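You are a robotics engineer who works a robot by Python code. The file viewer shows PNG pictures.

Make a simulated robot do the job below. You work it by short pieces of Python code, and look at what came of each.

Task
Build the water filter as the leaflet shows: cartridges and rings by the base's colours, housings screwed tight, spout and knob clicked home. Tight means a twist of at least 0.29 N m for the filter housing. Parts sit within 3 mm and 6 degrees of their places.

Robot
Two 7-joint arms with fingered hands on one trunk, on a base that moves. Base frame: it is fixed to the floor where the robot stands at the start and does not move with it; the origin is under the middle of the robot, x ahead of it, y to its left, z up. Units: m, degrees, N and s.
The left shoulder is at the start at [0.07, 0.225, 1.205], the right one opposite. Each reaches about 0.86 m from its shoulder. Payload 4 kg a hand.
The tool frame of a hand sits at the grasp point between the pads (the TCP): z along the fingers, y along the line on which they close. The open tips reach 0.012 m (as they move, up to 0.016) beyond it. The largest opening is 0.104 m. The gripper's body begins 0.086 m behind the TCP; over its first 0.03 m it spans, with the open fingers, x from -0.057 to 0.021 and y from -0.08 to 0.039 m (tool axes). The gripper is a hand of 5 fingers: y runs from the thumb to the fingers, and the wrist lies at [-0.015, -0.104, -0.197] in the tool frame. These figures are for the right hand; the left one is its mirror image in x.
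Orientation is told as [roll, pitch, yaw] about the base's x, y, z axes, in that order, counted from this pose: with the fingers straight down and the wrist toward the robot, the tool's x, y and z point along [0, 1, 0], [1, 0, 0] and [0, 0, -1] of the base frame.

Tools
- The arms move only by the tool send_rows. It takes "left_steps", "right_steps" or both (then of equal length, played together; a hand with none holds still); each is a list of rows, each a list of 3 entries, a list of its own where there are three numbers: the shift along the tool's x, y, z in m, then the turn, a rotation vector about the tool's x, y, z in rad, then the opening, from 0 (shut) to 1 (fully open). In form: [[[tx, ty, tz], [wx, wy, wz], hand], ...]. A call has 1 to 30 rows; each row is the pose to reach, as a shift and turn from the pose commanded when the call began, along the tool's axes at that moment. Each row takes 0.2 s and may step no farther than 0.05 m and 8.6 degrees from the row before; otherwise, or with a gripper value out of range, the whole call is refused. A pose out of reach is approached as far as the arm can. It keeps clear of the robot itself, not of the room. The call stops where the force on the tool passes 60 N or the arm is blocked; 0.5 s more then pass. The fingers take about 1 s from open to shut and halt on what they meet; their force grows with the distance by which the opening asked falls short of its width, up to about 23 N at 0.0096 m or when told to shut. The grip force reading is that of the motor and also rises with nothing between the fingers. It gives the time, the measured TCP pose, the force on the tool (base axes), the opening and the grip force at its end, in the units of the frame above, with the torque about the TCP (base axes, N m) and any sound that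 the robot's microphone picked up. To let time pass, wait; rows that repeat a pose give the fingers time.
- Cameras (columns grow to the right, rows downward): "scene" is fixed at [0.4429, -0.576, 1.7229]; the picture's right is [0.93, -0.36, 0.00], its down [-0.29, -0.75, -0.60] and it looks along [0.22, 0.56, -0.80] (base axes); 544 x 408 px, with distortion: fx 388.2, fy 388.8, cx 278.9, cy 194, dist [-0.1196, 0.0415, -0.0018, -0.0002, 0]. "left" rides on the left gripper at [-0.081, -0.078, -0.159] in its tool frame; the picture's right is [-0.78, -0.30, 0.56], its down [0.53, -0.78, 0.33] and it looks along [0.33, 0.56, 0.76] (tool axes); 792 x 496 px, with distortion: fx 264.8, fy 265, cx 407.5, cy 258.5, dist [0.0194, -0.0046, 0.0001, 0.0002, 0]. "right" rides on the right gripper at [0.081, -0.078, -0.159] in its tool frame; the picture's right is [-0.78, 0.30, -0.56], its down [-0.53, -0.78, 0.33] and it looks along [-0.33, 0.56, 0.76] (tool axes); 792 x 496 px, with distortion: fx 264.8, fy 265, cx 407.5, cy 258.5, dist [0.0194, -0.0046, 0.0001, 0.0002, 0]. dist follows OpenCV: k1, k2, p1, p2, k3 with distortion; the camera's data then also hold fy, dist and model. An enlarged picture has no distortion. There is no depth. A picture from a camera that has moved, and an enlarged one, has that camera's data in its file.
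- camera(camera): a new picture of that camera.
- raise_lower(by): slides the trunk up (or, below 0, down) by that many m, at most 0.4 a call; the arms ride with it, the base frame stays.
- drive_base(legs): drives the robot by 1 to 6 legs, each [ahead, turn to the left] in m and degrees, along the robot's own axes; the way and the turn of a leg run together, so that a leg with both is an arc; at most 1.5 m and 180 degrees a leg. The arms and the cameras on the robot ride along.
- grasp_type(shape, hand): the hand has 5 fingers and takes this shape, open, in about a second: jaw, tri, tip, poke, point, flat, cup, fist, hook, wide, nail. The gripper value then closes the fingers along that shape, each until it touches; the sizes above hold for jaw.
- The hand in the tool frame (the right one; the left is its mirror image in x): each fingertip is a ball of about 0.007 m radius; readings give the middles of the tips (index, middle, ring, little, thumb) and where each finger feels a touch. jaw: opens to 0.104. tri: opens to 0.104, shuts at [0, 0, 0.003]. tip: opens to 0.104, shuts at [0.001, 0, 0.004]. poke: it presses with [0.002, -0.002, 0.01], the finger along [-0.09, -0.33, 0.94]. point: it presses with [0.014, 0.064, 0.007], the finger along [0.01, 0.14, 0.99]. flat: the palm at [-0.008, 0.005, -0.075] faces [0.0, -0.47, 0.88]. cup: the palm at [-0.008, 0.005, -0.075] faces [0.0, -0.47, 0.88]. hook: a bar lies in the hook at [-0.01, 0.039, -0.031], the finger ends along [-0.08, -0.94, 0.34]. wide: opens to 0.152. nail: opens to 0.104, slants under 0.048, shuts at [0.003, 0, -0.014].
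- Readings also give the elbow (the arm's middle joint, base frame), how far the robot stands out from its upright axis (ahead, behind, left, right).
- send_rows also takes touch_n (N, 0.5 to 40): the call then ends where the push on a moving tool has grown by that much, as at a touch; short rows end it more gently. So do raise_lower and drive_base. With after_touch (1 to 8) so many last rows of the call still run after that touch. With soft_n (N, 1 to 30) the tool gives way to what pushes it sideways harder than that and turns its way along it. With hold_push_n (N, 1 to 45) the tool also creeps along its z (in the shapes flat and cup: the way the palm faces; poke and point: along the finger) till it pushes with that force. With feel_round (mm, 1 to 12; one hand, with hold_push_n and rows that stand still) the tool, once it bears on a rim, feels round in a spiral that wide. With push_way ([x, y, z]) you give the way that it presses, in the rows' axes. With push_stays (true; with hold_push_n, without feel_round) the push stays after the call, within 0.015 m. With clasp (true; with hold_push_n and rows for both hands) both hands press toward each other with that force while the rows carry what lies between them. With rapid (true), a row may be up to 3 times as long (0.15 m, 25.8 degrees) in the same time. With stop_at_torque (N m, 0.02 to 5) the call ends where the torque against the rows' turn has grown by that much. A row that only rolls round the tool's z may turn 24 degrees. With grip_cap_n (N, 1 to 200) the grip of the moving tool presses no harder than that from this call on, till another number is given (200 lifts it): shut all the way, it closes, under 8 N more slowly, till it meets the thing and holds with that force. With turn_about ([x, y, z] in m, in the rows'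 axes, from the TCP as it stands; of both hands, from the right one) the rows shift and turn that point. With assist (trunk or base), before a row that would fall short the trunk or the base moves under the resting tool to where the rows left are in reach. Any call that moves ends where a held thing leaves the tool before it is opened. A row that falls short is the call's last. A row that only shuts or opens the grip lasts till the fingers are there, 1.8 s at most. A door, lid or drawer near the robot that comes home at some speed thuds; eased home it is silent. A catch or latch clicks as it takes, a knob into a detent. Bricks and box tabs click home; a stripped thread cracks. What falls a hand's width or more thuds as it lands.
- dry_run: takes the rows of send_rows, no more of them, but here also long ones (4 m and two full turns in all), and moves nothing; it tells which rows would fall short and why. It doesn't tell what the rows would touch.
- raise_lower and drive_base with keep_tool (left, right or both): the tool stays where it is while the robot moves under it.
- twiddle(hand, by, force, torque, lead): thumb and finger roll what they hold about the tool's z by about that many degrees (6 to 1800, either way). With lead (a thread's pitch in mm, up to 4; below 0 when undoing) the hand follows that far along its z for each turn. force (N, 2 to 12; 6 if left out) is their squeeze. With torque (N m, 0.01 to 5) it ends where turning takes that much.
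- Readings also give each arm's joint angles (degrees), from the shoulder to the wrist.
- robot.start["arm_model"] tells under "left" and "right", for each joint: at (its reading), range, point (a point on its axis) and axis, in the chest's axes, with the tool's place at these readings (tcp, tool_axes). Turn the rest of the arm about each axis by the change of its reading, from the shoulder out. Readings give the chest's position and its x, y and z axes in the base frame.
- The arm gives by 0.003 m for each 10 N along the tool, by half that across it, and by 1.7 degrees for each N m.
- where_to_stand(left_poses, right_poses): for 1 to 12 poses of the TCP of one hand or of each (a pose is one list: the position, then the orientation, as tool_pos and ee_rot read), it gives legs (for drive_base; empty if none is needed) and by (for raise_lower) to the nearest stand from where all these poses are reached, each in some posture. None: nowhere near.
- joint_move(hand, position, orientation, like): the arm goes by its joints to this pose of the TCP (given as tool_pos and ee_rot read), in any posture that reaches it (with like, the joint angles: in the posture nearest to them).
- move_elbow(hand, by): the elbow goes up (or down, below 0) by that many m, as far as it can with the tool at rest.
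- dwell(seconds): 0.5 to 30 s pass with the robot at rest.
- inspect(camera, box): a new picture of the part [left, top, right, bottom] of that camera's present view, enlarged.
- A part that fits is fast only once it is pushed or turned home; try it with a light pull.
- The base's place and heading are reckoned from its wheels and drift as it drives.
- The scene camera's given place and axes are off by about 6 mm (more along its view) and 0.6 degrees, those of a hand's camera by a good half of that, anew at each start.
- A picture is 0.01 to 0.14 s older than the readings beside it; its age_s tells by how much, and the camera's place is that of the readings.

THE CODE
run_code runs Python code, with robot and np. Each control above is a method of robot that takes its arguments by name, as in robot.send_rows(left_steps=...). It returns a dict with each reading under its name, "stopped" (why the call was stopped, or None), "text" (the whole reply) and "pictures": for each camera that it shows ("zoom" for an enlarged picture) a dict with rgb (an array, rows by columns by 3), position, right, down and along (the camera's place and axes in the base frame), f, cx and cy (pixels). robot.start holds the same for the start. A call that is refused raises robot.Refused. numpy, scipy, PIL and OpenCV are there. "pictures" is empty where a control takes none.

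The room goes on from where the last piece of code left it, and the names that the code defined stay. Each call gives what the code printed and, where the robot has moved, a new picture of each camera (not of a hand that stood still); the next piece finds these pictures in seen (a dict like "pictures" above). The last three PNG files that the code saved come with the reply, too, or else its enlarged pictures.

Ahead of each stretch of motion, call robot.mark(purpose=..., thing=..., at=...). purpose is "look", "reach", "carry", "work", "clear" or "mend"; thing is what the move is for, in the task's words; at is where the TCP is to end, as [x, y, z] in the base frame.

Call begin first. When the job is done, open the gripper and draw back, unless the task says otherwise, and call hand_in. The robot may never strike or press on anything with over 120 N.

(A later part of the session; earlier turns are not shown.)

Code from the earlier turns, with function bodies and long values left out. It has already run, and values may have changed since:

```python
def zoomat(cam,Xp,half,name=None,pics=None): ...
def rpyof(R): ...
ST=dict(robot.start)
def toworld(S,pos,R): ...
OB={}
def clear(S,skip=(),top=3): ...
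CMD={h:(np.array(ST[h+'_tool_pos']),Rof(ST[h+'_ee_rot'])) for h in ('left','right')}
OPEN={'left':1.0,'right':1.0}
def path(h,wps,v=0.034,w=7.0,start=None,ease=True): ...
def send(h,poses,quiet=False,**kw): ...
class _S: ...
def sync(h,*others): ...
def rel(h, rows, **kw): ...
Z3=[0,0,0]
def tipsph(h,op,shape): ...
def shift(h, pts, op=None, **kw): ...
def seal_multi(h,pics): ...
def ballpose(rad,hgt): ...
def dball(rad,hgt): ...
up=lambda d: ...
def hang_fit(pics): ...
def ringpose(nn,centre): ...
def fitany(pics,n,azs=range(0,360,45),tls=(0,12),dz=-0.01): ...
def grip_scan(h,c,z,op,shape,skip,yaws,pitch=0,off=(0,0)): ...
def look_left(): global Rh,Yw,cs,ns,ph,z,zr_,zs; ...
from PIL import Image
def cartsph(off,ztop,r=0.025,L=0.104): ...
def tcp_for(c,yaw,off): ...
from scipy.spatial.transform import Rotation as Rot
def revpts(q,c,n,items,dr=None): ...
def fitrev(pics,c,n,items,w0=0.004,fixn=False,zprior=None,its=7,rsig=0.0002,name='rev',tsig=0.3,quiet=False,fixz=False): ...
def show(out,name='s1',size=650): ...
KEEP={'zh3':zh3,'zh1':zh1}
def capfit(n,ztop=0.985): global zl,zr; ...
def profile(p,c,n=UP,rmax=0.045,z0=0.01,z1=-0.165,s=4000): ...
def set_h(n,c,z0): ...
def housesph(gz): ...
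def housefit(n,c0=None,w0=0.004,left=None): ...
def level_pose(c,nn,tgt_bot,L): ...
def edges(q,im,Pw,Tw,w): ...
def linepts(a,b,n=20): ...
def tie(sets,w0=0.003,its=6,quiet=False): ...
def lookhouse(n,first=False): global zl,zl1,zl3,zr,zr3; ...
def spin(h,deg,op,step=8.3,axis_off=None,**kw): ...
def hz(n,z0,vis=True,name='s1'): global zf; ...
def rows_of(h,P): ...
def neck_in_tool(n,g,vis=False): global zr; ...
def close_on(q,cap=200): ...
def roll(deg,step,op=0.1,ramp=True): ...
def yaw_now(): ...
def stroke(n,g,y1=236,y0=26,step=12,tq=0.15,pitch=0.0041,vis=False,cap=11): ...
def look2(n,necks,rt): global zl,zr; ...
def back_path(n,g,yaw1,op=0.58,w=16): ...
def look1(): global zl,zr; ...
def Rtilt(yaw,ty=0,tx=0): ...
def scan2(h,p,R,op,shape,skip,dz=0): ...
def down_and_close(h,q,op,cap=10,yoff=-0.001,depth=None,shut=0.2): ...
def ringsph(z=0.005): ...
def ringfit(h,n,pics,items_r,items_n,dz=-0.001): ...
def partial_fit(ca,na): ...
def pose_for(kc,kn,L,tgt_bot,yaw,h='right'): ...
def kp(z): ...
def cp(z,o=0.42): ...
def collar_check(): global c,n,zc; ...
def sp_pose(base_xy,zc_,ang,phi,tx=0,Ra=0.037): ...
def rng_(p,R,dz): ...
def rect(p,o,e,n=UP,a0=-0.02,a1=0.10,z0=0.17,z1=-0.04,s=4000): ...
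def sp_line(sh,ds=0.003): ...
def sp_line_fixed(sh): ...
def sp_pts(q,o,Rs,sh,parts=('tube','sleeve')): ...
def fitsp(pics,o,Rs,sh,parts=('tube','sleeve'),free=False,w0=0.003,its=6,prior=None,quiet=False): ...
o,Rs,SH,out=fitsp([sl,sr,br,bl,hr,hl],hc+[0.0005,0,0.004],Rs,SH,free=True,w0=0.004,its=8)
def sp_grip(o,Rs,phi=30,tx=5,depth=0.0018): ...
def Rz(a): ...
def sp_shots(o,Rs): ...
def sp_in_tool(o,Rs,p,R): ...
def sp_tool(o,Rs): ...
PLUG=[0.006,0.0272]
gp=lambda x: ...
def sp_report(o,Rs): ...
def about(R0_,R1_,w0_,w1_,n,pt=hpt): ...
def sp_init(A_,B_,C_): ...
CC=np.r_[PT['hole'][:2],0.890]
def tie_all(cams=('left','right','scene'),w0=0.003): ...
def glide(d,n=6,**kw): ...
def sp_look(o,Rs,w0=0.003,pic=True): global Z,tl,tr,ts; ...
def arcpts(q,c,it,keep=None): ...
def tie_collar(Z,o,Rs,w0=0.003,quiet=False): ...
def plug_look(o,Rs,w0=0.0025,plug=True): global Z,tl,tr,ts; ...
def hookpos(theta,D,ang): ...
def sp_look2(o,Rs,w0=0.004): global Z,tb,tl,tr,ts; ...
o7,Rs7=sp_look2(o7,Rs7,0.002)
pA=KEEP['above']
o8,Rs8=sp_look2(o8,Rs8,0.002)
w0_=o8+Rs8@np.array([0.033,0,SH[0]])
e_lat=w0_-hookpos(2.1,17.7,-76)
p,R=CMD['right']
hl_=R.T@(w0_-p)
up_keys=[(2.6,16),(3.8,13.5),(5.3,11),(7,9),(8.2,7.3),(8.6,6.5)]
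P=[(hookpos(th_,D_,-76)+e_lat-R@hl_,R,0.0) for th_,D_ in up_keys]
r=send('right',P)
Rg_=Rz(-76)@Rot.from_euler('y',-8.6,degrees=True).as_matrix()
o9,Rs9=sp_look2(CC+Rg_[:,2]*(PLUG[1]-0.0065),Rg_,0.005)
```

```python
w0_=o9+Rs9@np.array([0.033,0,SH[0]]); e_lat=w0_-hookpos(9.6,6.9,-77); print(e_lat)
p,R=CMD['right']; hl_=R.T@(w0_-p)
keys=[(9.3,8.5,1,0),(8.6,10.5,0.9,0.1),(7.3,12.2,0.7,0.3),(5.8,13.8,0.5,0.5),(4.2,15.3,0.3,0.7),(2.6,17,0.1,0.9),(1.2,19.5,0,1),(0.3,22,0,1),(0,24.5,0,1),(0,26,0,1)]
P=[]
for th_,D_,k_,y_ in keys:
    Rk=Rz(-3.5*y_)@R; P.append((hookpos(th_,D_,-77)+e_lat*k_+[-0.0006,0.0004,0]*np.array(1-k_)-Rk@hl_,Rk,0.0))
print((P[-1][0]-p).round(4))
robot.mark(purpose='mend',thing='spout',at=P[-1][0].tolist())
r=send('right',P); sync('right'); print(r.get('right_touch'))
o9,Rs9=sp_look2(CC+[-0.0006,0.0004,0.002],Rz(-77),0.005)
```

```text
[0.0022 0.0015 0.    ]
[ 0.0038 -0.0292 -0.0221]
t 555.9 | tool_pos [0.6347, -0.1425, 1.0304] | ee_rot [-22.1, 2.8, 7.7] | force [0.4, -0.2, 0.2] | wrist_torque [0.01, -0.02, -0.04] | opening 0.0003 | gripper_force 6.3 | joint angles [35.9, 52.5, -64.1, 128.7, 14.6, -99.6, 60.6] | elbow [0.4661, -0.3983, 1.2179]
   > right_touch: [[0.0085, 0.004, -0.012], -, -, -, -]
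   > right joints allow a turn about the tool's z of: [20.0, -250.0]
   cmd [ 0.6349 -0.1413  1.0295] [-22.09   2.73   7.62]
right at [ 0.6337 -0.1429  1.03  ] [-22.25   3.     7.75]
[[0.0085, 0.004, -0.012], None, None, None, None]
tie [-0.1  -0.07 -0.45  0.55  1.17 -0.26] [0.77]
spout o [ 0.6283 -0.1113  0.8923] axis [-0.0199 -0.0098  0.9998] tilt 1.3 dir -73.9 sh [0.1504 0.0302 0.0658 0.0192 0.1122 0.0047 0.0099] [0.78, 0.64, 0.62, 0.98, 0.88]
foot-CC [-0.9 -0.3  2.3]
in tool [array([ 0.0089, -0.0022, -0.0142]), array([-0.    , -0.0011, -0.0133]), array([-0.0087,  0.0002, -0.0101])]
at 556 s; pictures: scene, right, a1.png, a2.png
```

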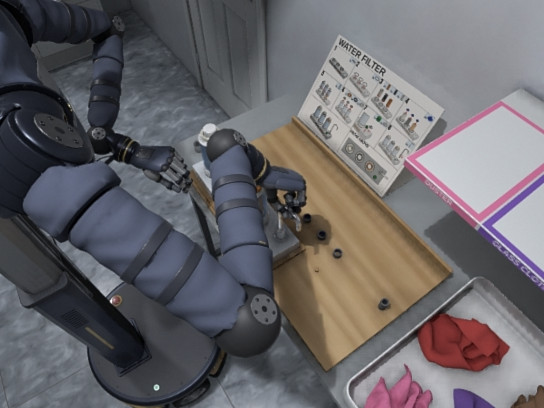

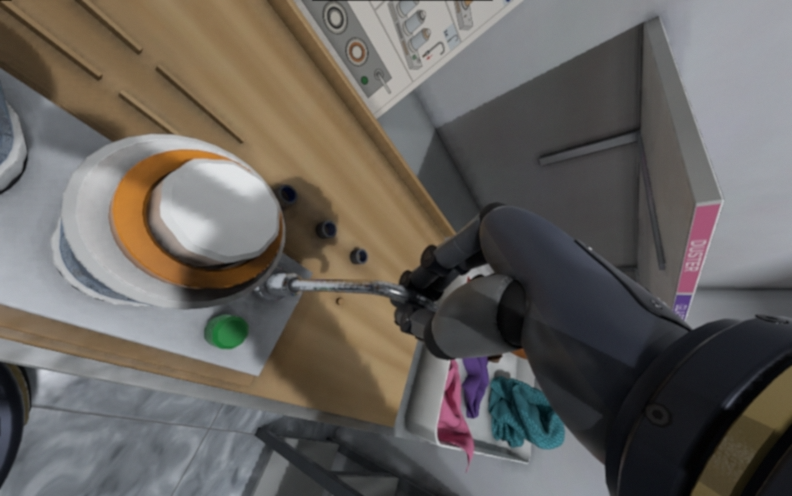

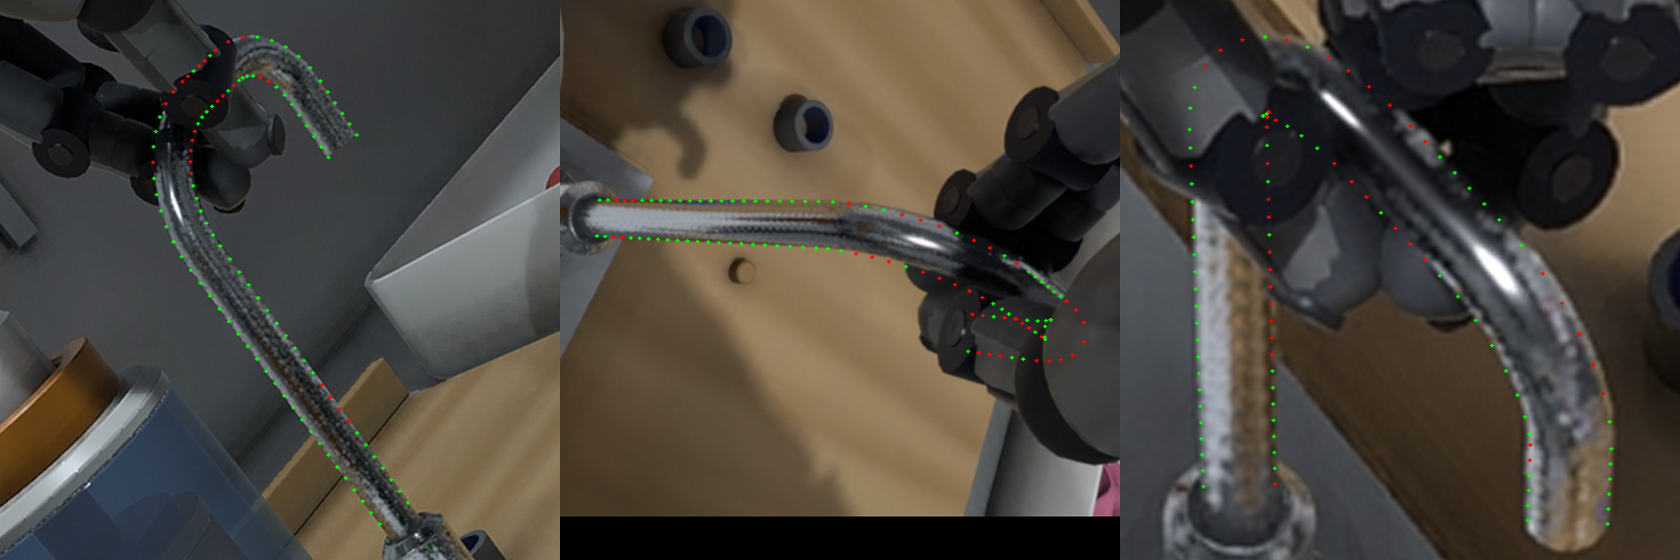

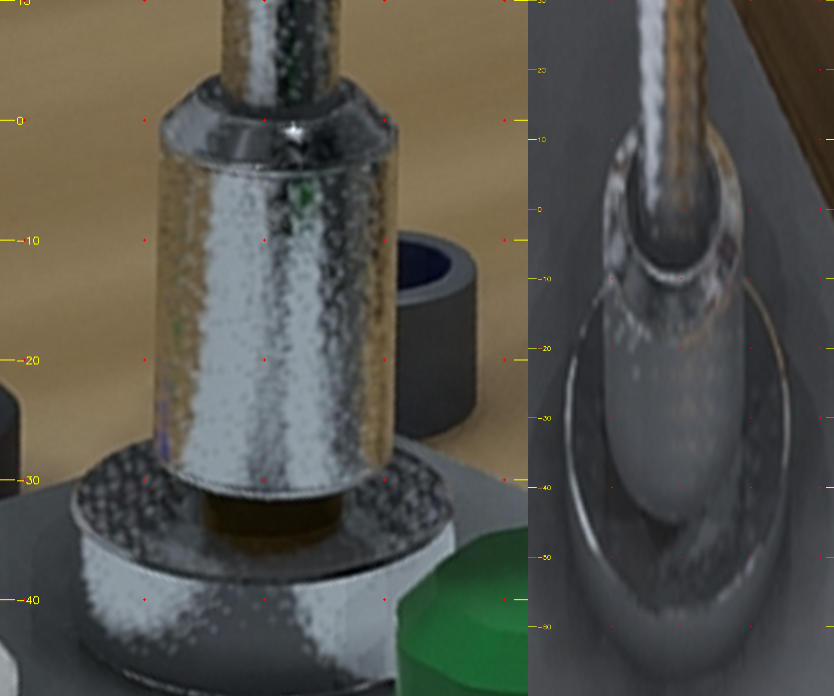

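```python
w0_=o9+Rs9@np.array([0.033,0,SH[0]]); p,R=CMD['right']; hl_=R.T@(w0_-p)
w1_=hookpos(0,26.5,-77)+[-0.0007,0.0004,0]; print((w1_-w0_).round(4))
P=[(w0_+(w1_-w0_)*np.array([k,k,k*k])-(Rz(-4*k)@R)@hl_,Rz(-4*k)@R,0.0) for k in (0.35,0.75,1.0)]
r=send('right',P); sync('right')
o9,Rs9=sp_look2(o9,Rs9,0.003)
```

```text
[ 0.0015  0.0017 -0.0015]
t 557.0 | tool_pos [0.6367, -0.1408, 1.0296] | ee_rot [-21.9, 3.0, 3.5] | force [-0.3, -0.7, -0.8] | wrist_torque [0.02, 0.0, 0.04] | opening 0.0003 | gripper_force 6.5 | joint angles [36.0, 50.3, -63.5, 127.1, 14.5, -102.8, 62.9] | elbow [0.4723, -0.3897, 1.2102]
   > right_touch: [[0.0091, 0.0045, -0.0122], -, -, -, -]
   > right joints allow a turn about the tool's z of: [20.0, -250.0]
   cmd [ 0.6353 -0.1411  1.0285] [-22.25   3.     3.75]
right at [ 0.6355 -0.1407  1.03  ] [-22.08   2.92   3.41]
tie [-0.12 -0.09 -0.45  0.49  1.21 -0.32] [0.75]
spout o [ 0.6285 -0.1109  0.8912] axis [0.0047 0.0055 1.    ] tilt 0.4 dir -76.9 sh [0.1504 0.0302 0.0658 0.0192 0.1122 0.0047 0.0099] [0.76, 0.6, 0.51, 0.96, 0.88]
foot-CC [-0.7  0.2  1.2]
in tool [array([ 0.0087, -0.0019, -0.0133]), array([-0.0002, -0.0006, -0.0123]), array([-0.0087,  0.001 , -0.0092])]
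at 557 s; pictures: scene, right, a1.png, a2.png
```

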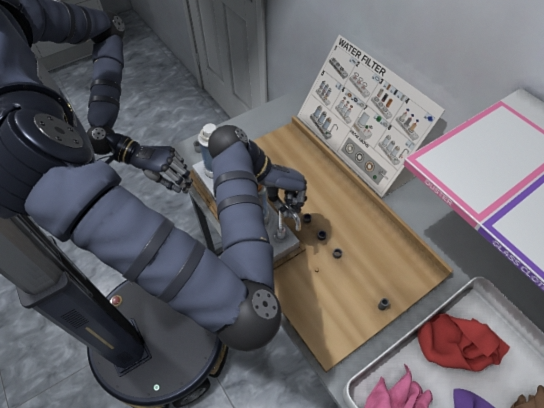

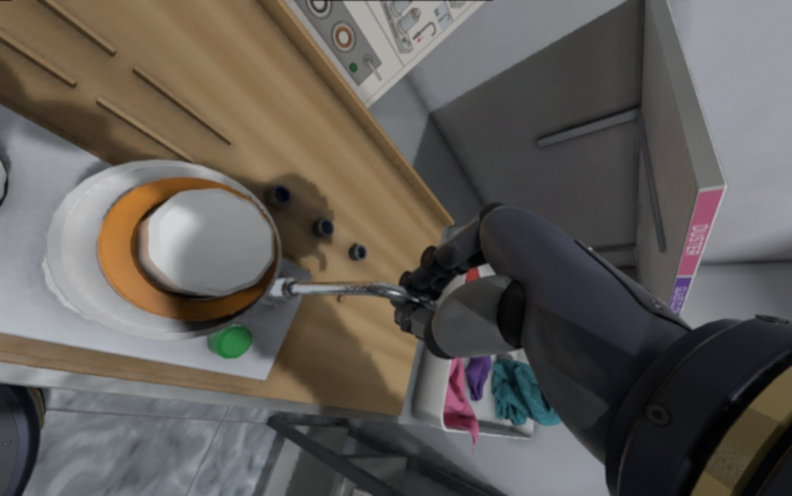

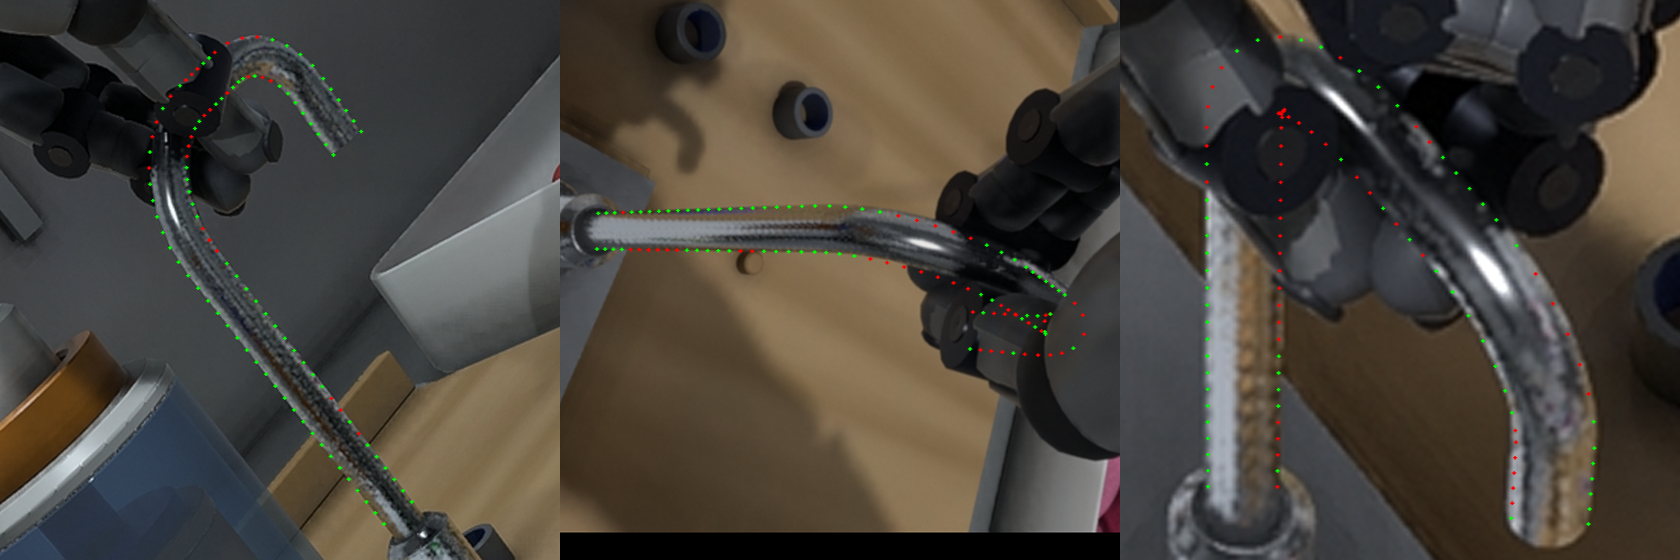

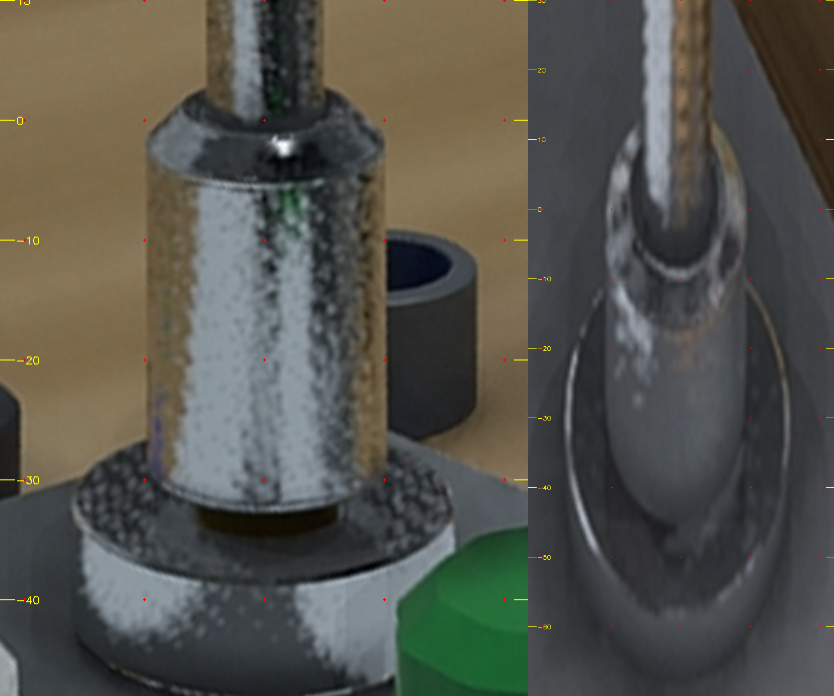

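```python
print(ST['t'],ST['right_tool_pos'],ST['right_ee_rot'],ST['right_opening'],OPEN)
o9,Rs9=sp_look2(o9,Rs9,0.002)
L,_=sp_line_fixed(SH); OB['spout']=[('s',o9+np.outer(L[:,0],Rs9[:,0])+np.outer(L[:,1],Rs9[:,2]),0.005),('c',o9,0.0105,0.89,0.93)]
p,R=CMD['right']
pg,Rg=sp_grip(np.r_[o9[:2],0.8912],Rz(-77),25,3,depth=0.0035); pg=pg+Rg[:,1]*0.0015; print(pg,rpyof(Rg),pg-p)
Pa=[(p,R,0.26)]; keep=OPEN['right']; OPEN['right']=0.26
Pb=path('right',[(pg,Rg,0.24)],v=0.007,w=4); OPEN['right']=keep
for pk_,Rk,ok_ in Pa+Pb: print(clear(toworld(tipsph('right',0.025,'tri'),pk_,Rk),top=2))
print(robot.dry_run(right_steps=rows_of('right',Pa+Pb+[(pg-[0,0,0.012],Rg,0.3)]))['text'][:80])
```

```text
557.0 [0.6367, -0.1408, 1.0296] [-21.9, 3.0, 3.5] 0.0003 {'left': 0.14999999999999997, 'right': 0.0}
tie [-0.16 -0.09 -0.44  0.51  1.2  -0.37] [0.78]
spout o [ 0.6284 -0.111   0.8912] axis [0.0053 0.0057 1.    ] tilt 0.4 dir -77.0 sh [0.1504 0.0302 0.0658 0.0192 0.1122 0.0047 0.0099] [0.79, 0.64, 0.51, 0.98, 0.88]
foot-CC [-0.7  0.1  1.2]
in tool [array([ 0.0086, -0.0019, -0.0133]), array([ 0.0001, -0.0006, -0.0124]), array([-0.0087,  0.001 , -0.0092])]
[ 0.634  -0.1261  1.0419] [-25.0301   2.7187  11.7312] [-0.0016  0.0147  0.0118]
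[(0.0076, 'spout', 39), (0.0723, 'H3', 30)]
[(0.007, 'spout', 39), (0.0717, 'H3', 31)]
[(0.0064, 'spout', 39), (0.07, 'H3', 31)]
[(0.0065, 'spout', 39), (0.0687, 'H3', 31)]
[(0.0068, 'spout', 32), (0.0679, 'H3', 31)]
[(0.0068, 'spout', 32), (0.0676, 'H3', 31)]
every row is in reach
right fingertips at the last pose, as now bent (base frame
at 557 s; pictures: scene, a1.png, a2.png
```

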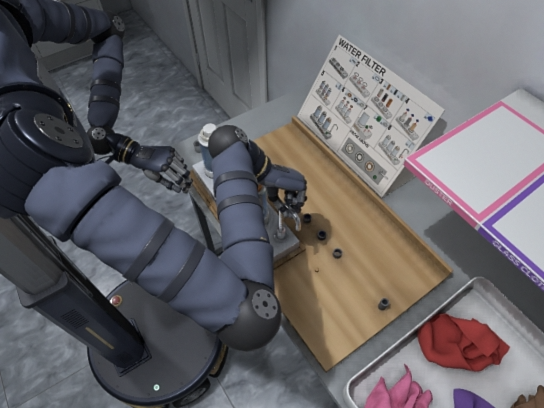

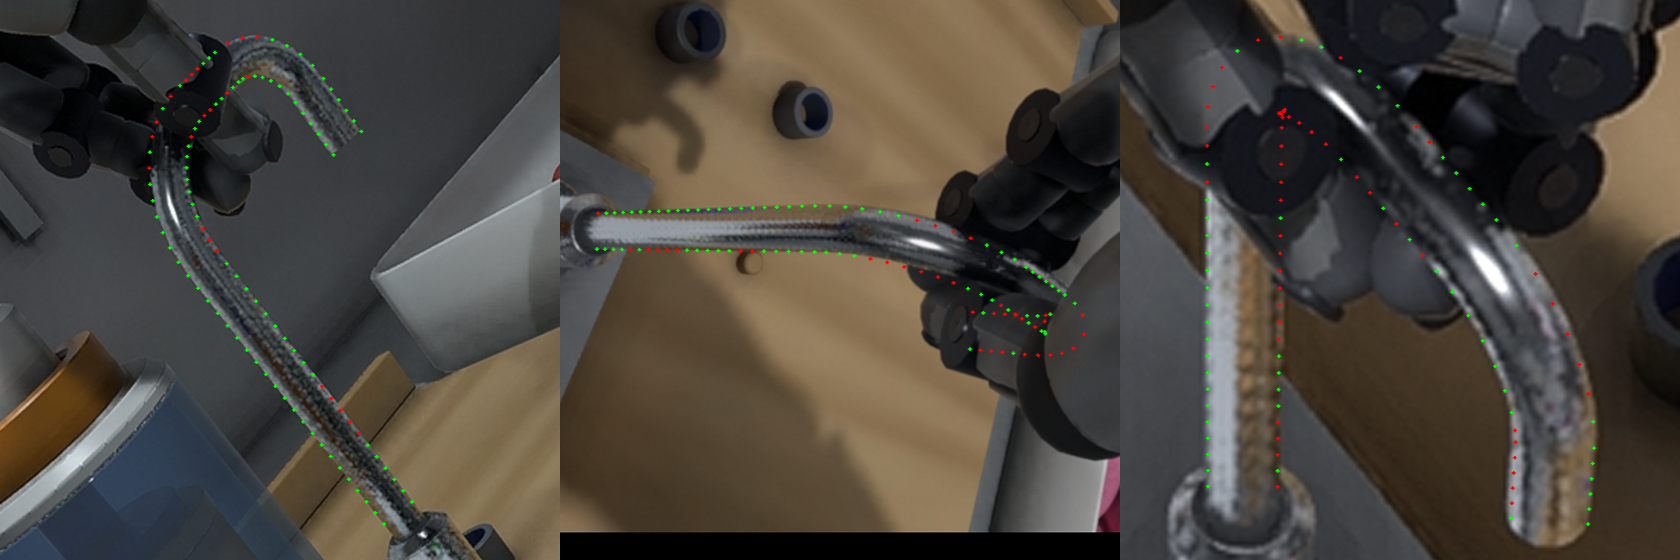

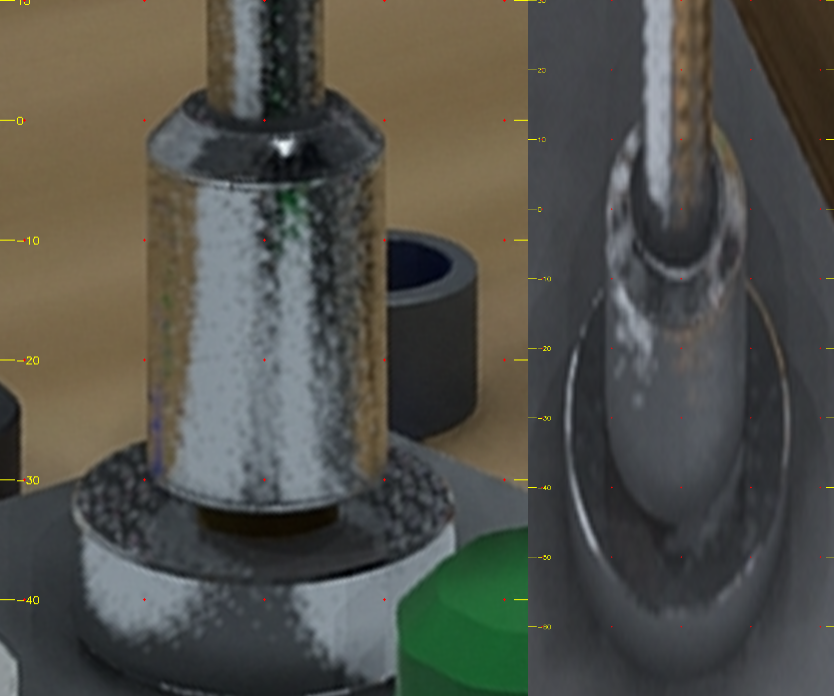

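```python
robot.mark(purpose='mend',thing='spout',at=pg.tolist())
r=send('right',Pa); print(r.get('right_touch'))
if not r['stopped']: r=send('right',Pb)
sync('right'); print(ST['right_fingertips'])
o10,Rs10=sp_look2(o9,Rs9,0.003)
```

```text
t 558.6 | tool_pos [0.6366, -0.1405, 1.0297] | ee_rot [-22.0, 2.9, 3.6] | force [0.8, 0.0, 0.7] | wrist_torque [0.0, 0.01, 0.0] | opening 0.0294 | gripper_force 0.2 | joint angles [36.0, 50.3, -63.5, 127.1, 14.5, -102.8, 62.9] | elbow [0.4723, -0.3897, 1.2102]
   > left_mean force: [0.01, 0.01, -0.11]
   > right_mean force: [0.07, 0.01, -0.32]
   > right joints allow a turn about the tool's z of: [20.0, -250.0]
   cmd [ 0.6355 -0.1407  1.03  ] [-22.08   2.92   3.41]
None
t 560.1 | tool_pos [0.6359, -0.124, 1.0399] | ee_rot [-24.8, 2.6, 12.0] | force [0.4, 0.1, 0.3] | wrist_torque [0.04, -0.01, 0.02] | opening 0.0272 | gripper_force 0.1 | joint angles [39.3, 49.5, -67.2, 129.2, 13.4, -102.4, 57.1] | elbow [0.4821, -0.385, 1.2159]
   > right joints allow a turn about the tool's z of: [20.0, -250.0]
   cmd [ 0.634  -0.1261  1.0419] [-25.03   2.72  11.73]
right at [ 0.634  -0.1241  1.04  ] [-24.9    2.65  12.08]
[[0.0094, 0.0192, 0.0041], [-0.0078, 0.0197, 0.0033], [-0.0245, -0.0077, -0.0545], [-0.0374, -0.0085, -0.0608], [-0.0002, -0.0203, 0.0016]]
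tie [-0.1  -0.06 -0.45  0.56  1.17 -0.23] [0.74]
spout o [ 0.6289 -0.1109  0.8899] axis [-0.0044  0.0042  1.    ] tilt 0.3 dir -75.4 sh [0.1504 0.0302 0.0658 0.0192 0.1122 0.0047 0.0099] [0.69, 0.74, 0.64, 0.82, 0.84]
foot-CC [-0.3  0.2 -0.1]
in tool [array([ 0.0087, -0.0019,  0.0052]), array([-0.0001, -0.0019,  0.0034]), array([-0.0086, -0.0017,  0.0042])]
at 560 s; pictures: scene, right, a1.png, a2.png
```

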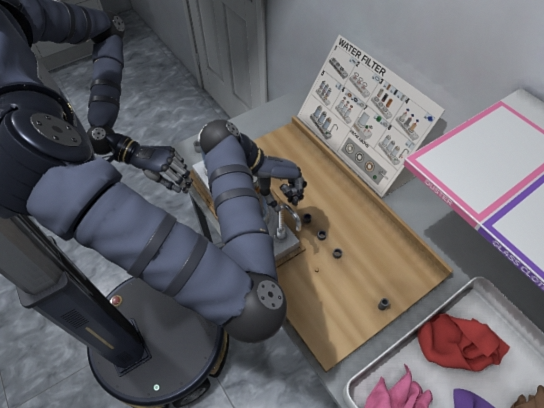

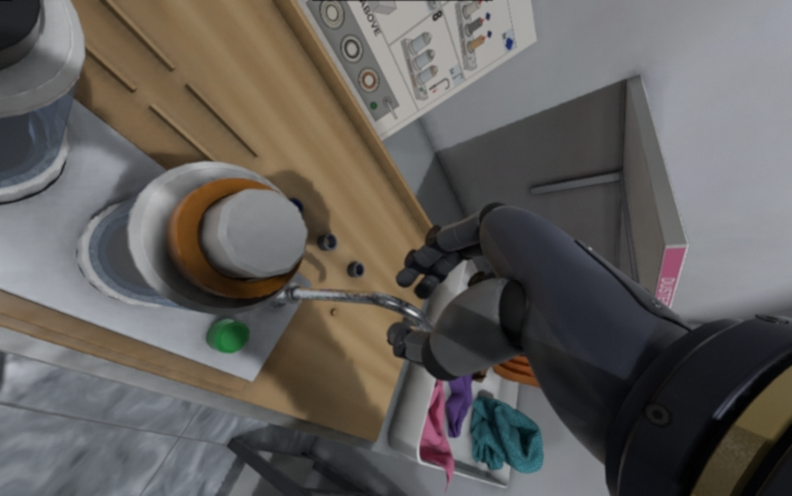

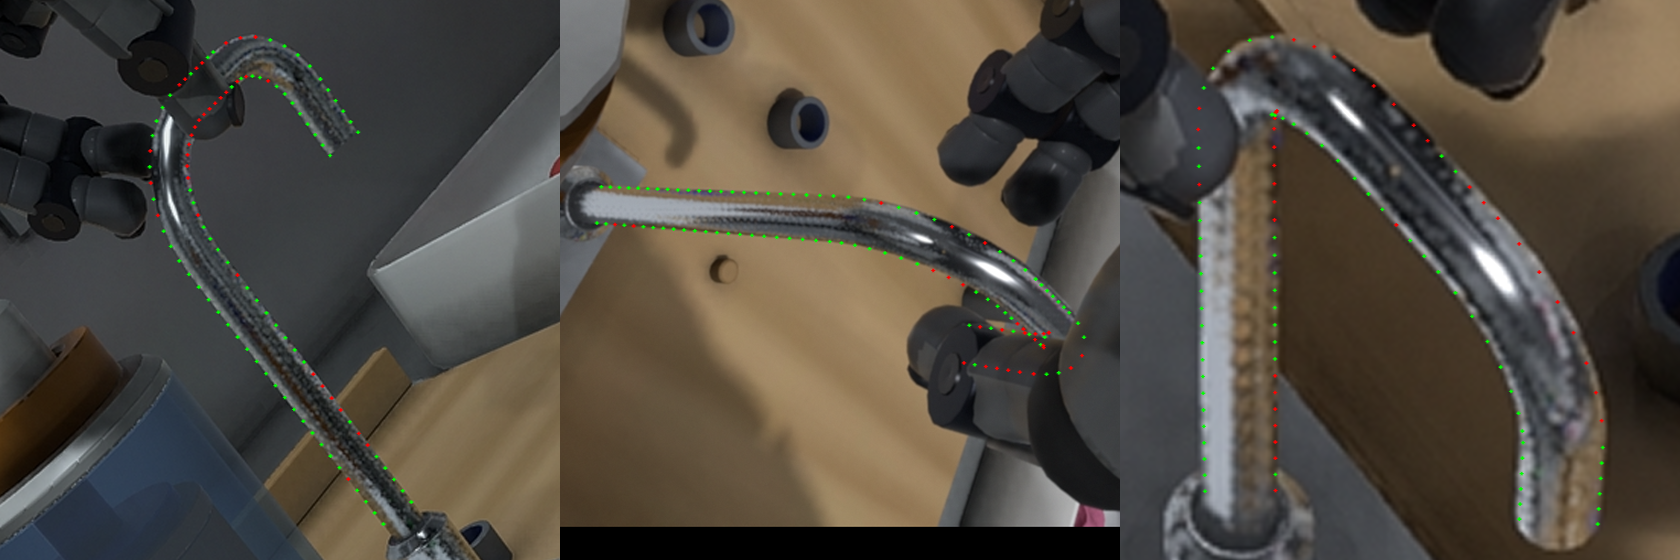

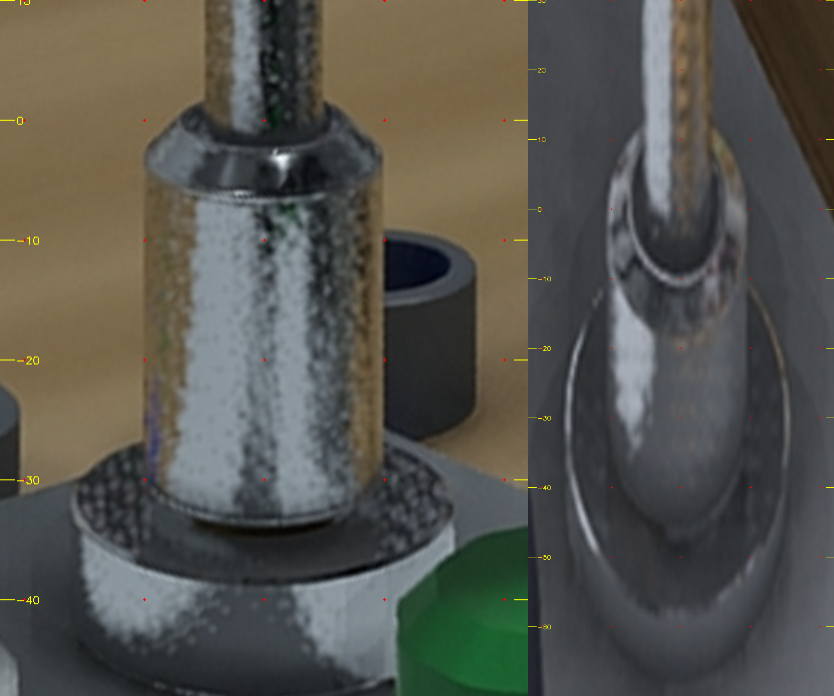

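```python
d=[0.0,0.0,-0.001]
r=rel('right',[[d,Z3,0.17],[d,Z3,0.0]],grip_cap_n=20)
print(ST['right_fingertips'])
robot.mark(purpose='work',thing='spout',at=(CMD['right'][0]-[0,0,0.003]).tolist())
if ST['right_gripper_force']>8:
    r=shift('right',[[0,0,-z] for z in (0.002,0.004,0.006,0.008,0.010,0.012)],touch_n=14)
    print([l for l in r['text'].split('\n') if 'heard' in l],ST['right_fingertips'])
o11,Rs11=sp_look2(o10-[0,0,0.001],Rs10,0.003)
```

```text
t 562.0 | tool_pos [0.6346, -0.1245, 1.0434] | ee_rot [-24.8, 2.6, 11.9] | force [0.3, -0.1, 1.3] | wrist_torque [-0.01, -0.02, -0.01] | opening 0.0043 | gripper_force 20.0 | joint angles [39.2, 49.6, -67.1, 129.5, 13.4, -102.6, 57.2] | elbow [0.4821, -0.385, 1.2159]
   > right_touch: [[0.0084, 0.0044, 0.0067], [-0.0094, 0.0049, 0.0047], -, -, [-0.0003, -0.005, 0.0052]]
   > right joints allow a turn about the tool's z of: [20.0, -250.0]
right at [ 0.6337 -0.1234  1.0421] [-24.86   2.46  12.01]
[[0.0092, 0.0092, 0.0033], [-0.0092, 0.0089, 0.0027], [-0.0251, -0.007, -0.057], [-0.0361, -0.0079, -0.0641], [-0.0002, -0.0101, 0.0038]]
STOPPED: stopped in row 6 (right hand): the force on the tool changed by as much as was asked; the commanded pose now lies on the row's line, as far along as the tool got
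t 563.8 | tool_pos [0.634, -0.1235, 1.042] | ee_rot [-25.0, 2.2, 12.0] | force [-0.5, 1.4, 4.0] | wrist_torque [-0.03, 0.04, -0.04] | opening 0.0027 | gripper_force 19.8 | joint angles [39.0, 49.3, -67.1, 129.3, 12.8, -102.6, 57.1] | elbow [0.4813, -0.3829, 1.2135]
   > right_touch: [[0.0073, 0.0041, 0.0058], [-0.0089, 0.004, 0.0046], -, -, [-0.0002, -0.0052, 0.005]]
   > right joints allow a turn about the tool's z of: [20.0, -250.0]
   > heard: snap
   > stopped in row 6 (right hand): the force on the tool changed by as much as was asked; the commanded pose now lies on the row's line, as far along as the tool got
right at [ 0.6327 -0.1214  1.0413] [-24.99   2.2   12.02]
['heard: snap'] [[0.0081, 0.0083, 0.0043], [-0.0089, 0.0093, 0.0035], [-0.0258, -0.0051, -0.0649], [-0.0368, -0.0062, -0.0709], [0.0001, -0.0085, 0.0028]]
tie [ 0.03 -0.04 -0.23  0.32  0.61 -0.05] [0.75]
spout o [ 0.6283 -0.1105  0.8906] axis [0.0016 0.0031 1.    ] tilt 0.2 dir -75.6 sh [0.1504 0.0302 0.0658 0.0192 0.1122 0.0047 0.0099] [0.67, 0.4, 0.7, 0.82, 0.96]
foot-CC [-0.9  0.6  0.6]
in tool [array([ 0.0088, -0.001 ,  0.0078]), array([-0.0001, -0.001 ,  0.0053]), array([-0.0088, -0.0008,  0.0055])]
at 564 s; pictures: scene, right, a1.png, a2.png
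```

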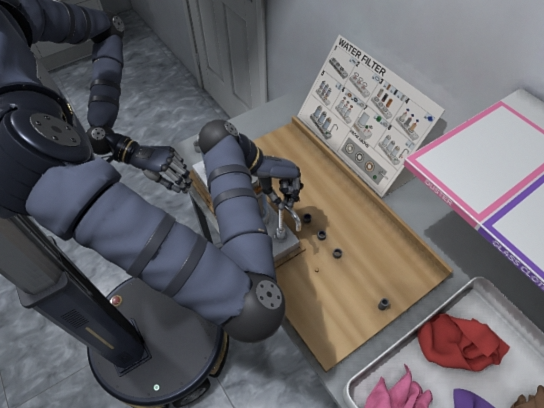

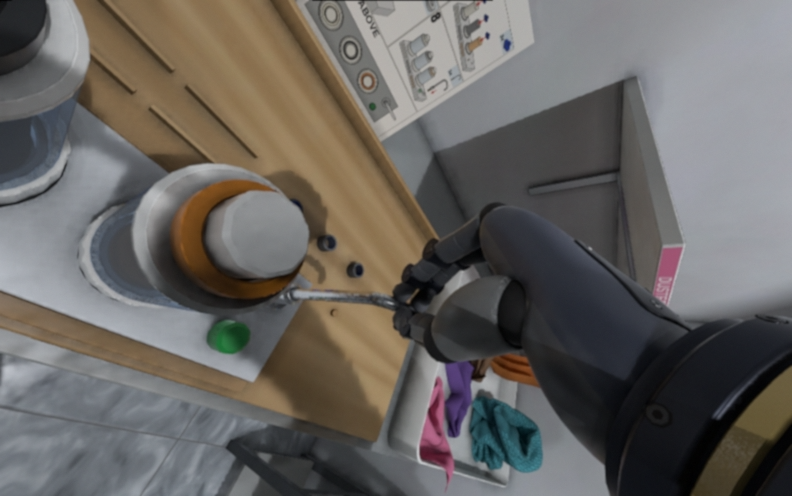

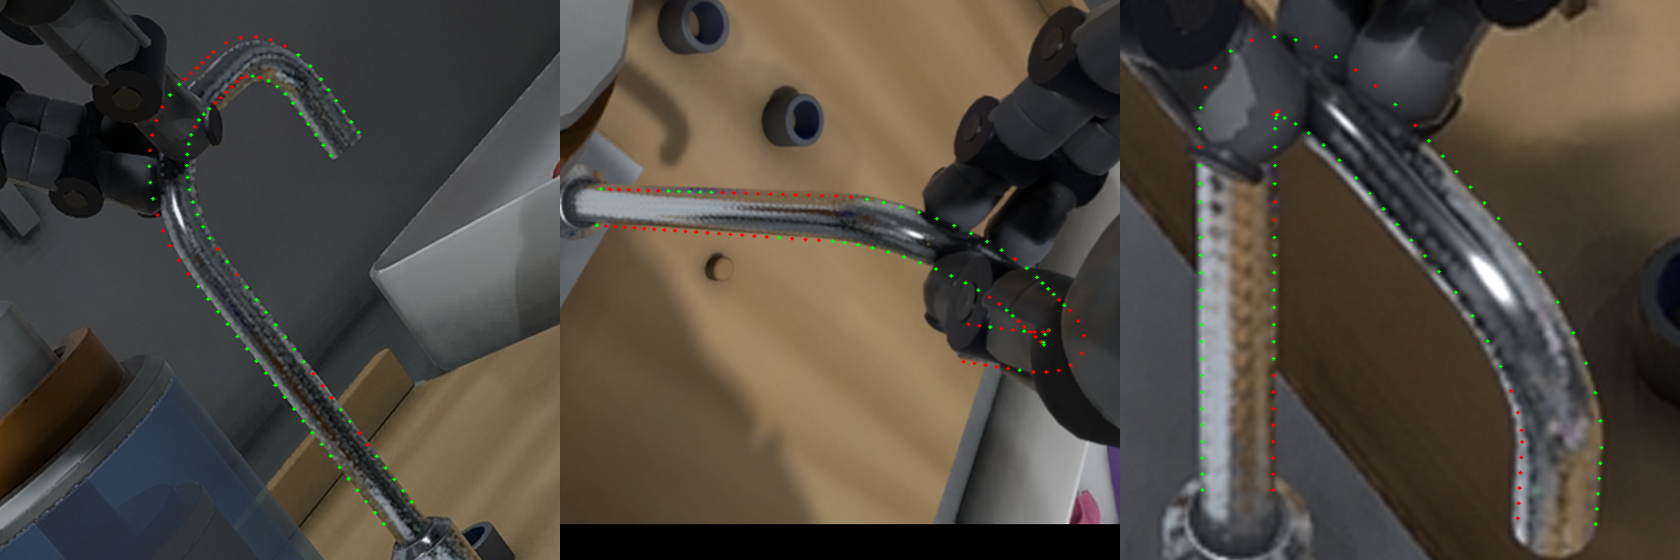

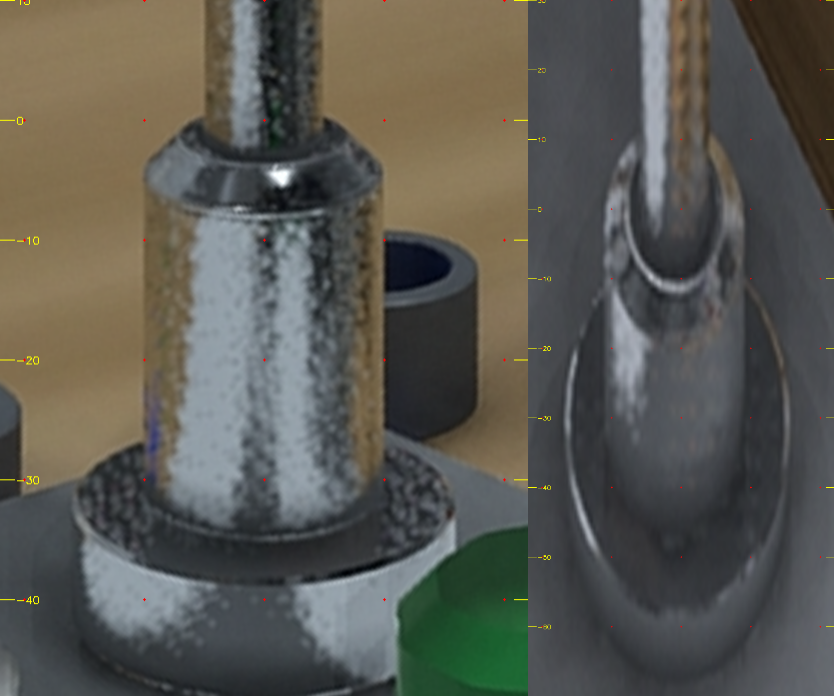

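```python
d=[0.0,0.001,0.0045]
r=rel('right',[[Z3,Z3,0.18]])
r=rel('right',[[d,Z3,0.18],[d,Z3,0.0]],grip_cap_n=8)
if ST['right_gripper_force']<5: r=rel('right',[[Z3,Z3,0.0]])
print(ST['right_fingertips'],[l for l in r['text'].split('\n') if 'heard' in l])
o11,Rs11=sp_look2(o11,Rs11,0.002)
```

```text
t 566.1 | tool_pos [0.6343, -0.1236, 1.0424] | ee_rot [-24.9, 2.5, 11.9] | force [0.5, -0.5, -0.5] | wrist_torque [0.01, 0.04, 0.01] | opening 0.0178 | gripper_force 0.1 | joint angles [39.1, 49.2, -67.0, 129.4, 12.9, -102.9, 57.0] | elbow [0.4807, -0.3796, 1.2149]
   > left_mean force: [0.11, -0.18, -0.03]
   > right_mean force: [0.1, 0.16, 0.34]
   > right joints allow a turn about the tool's z of: [20.0, -250.0]
right at [ 0.6336 -0.1234  1.0423] [-25.1    2.41  12.02]
t 567.4 | tool_pos [0.6357, -0.1266, 1.0357] | ee_rot [-24.9, 2.5, 11.9] | force [0.5, 0.6, 1.0] | wrist_torque [0.02, 0.0, 0.01] | opening 0.0061 | gripper_force 5.2 | joint angles [38.4, 49.7, -67.3, 128.6, 12.4, -101.4, 57.1] | elbow [0.4768, -0.3862, 1.2149]
   > right_touch: [[0.0099, 0.0022, 0.0034], [-0.0104, 0.002, 0.0017], -, -, [-0.0001, -0.0072, 0.0009]]
   > right joints allow a turn about the tool's z of: [20.0, -250.0]
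right at [ 0.6359 -0.1256  1.0342] [-24.94   2.32  12.01]
[[0.009, 0.0072, 0.0038], [-0.0095, 0.0069, 0.0047], [-0.0251, -0.0071, -0.0557], [-0.0361, -0.0081, -0.0621], [-0.0006, -0.0128, 0.0029]] []
tie [-0.22 -0.26 -0.03 -0.23  0.28 -0.77] [0.48]
spout o [ 0.6282 -0.1107  0.8918] axis [-0.0003  0.0009  1.    ] tilt 0.1 dir -75.6 sh [0.1504 0.0302 0.0658 0.0192 0.1122 0.0047 0.0099] [0.79, 0.36, 0.6, 0.9, 1.0]
foot-CC [-1.   0.3  1.8]
in tool [array([ 0.0086, -0.004 , -0.0016]), array([-0.0001, -0.004 , -0.0039]), array([-0.0087, -0.0038, -0.0036])]
at 567 s; pictures: scene, right, a1.png, a2.png
```

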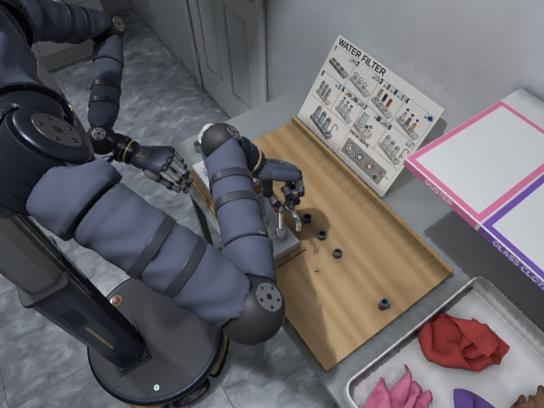

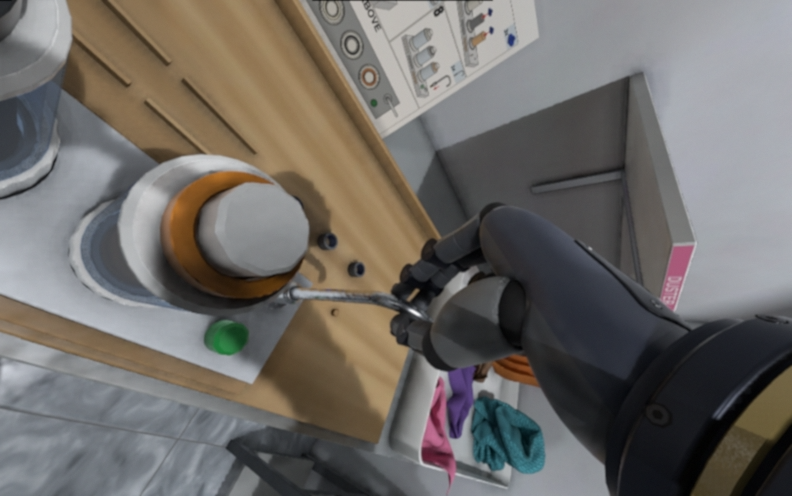

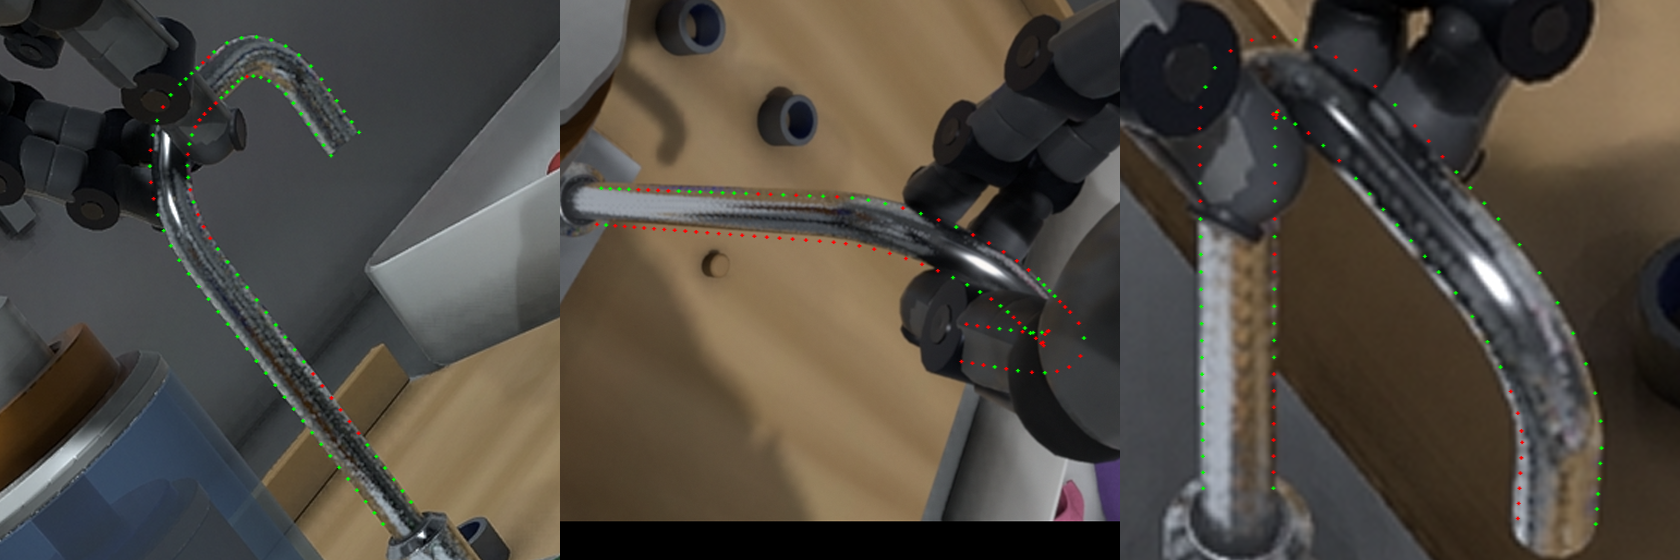

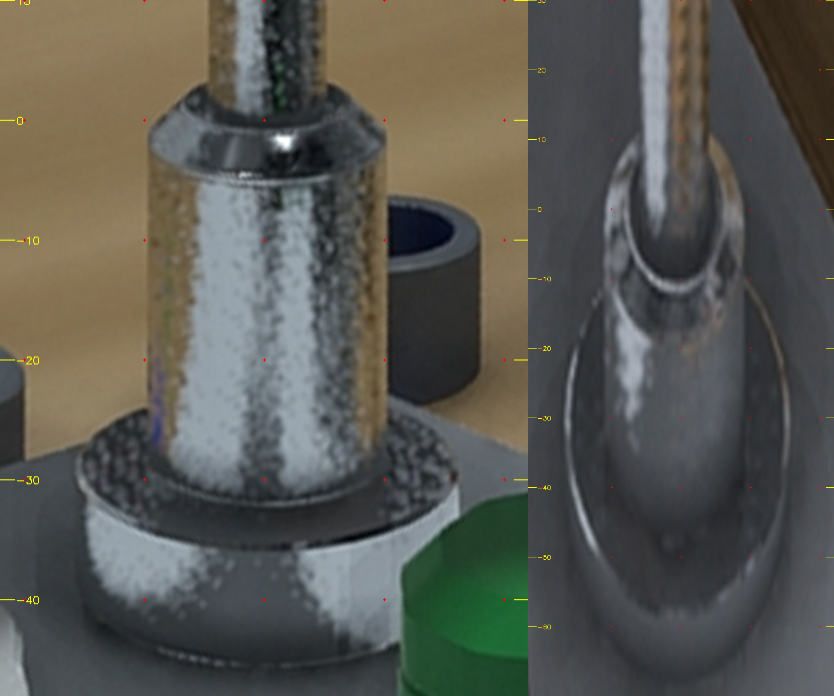

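```python
robot.mark(purpose='work',thing='spout',at=(CMD['right'][0]+[0,0,0.002]).tolist())
r=shift('right',[[0,0,z] for z in (0.0008,0.0016,0.0024,0.0032,0.004,0.0045)],touch_n=5)
print([l for l in r['text'].split('\n') if 'heard' in l],ST['right_fingertips'])
o11,Rs11=sp_look2(CC+[-0.0008,0.0005,0.0003],Rs11,0.002)
```

```text
STOPPED: stopped in row 5 (right hand): the force on the tool changed by as much as was asked; the commanded pose now lies on the row's line, as far along as the tool got
t 569.0 | tool_pos [0.6358, -0.1266, 1.0358] | ee_rot [-24.9, 2.5, 11.9] | force [0.2, -2.1, -1.9] | wrist_torque [0.0, 0.0, 0.02] | opening 0.0045 | gripper_force 8.0 | joint angles [38.4, 49.6, -67.2, 128.6, 12.3, -101.5, 57.1] | elbow [0.4768, -0.3862, 1.2149]
   > right_touch: [[0.0085, 0.0017, 0.0026], [-0.0093, 0.0019, 0.0013], -, -, [0.0, -0.0067, 0.0012]]
   > right joints allow a turn about the tool's z of: [20.0, -250.0]
   > stopped in row 5 (right hand): the force on the tool changed by as much as was asked; the commanded pose now lies on the row's line, as far along as the tool got
right at [ 0.6361 -0.1255  1.0342] [-24.93   2.31  12.02]
[] [[0.0083, 0.0064, 0.0036], [-0.008, 0.0075, 0.0033], [-0.0249, -0.0052, -0.0648], [-0.0375, -0.0047, -0.0702], [-0.0006, -0.0128, 0.0029]]
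tie [-0.23 -0.29 -0.04 -0.25  0.31 -0.84] [0.45]
spout o [ 0.6283 -0.1107  0.8917] axis [-0.0068  0.0007  1.    ] tilt 0.4 dir -74.9 sh [0.1504 0.0302 0.0658 0.0192 0.1122 0.0047 0.0099] [0.89, 0.35, 0.65, 0.88, 1.0]
foot-CC [-0.9  0.4  1.7]
in tool [array([ 0.0085, -0.005 , -0.0018]), array([ 0.0002, -0.0049, -0.0039]), array([-0.0088, -0.0046, -0.0036])]
at 569 s; pictures: scene, a1.png, a2.png
```

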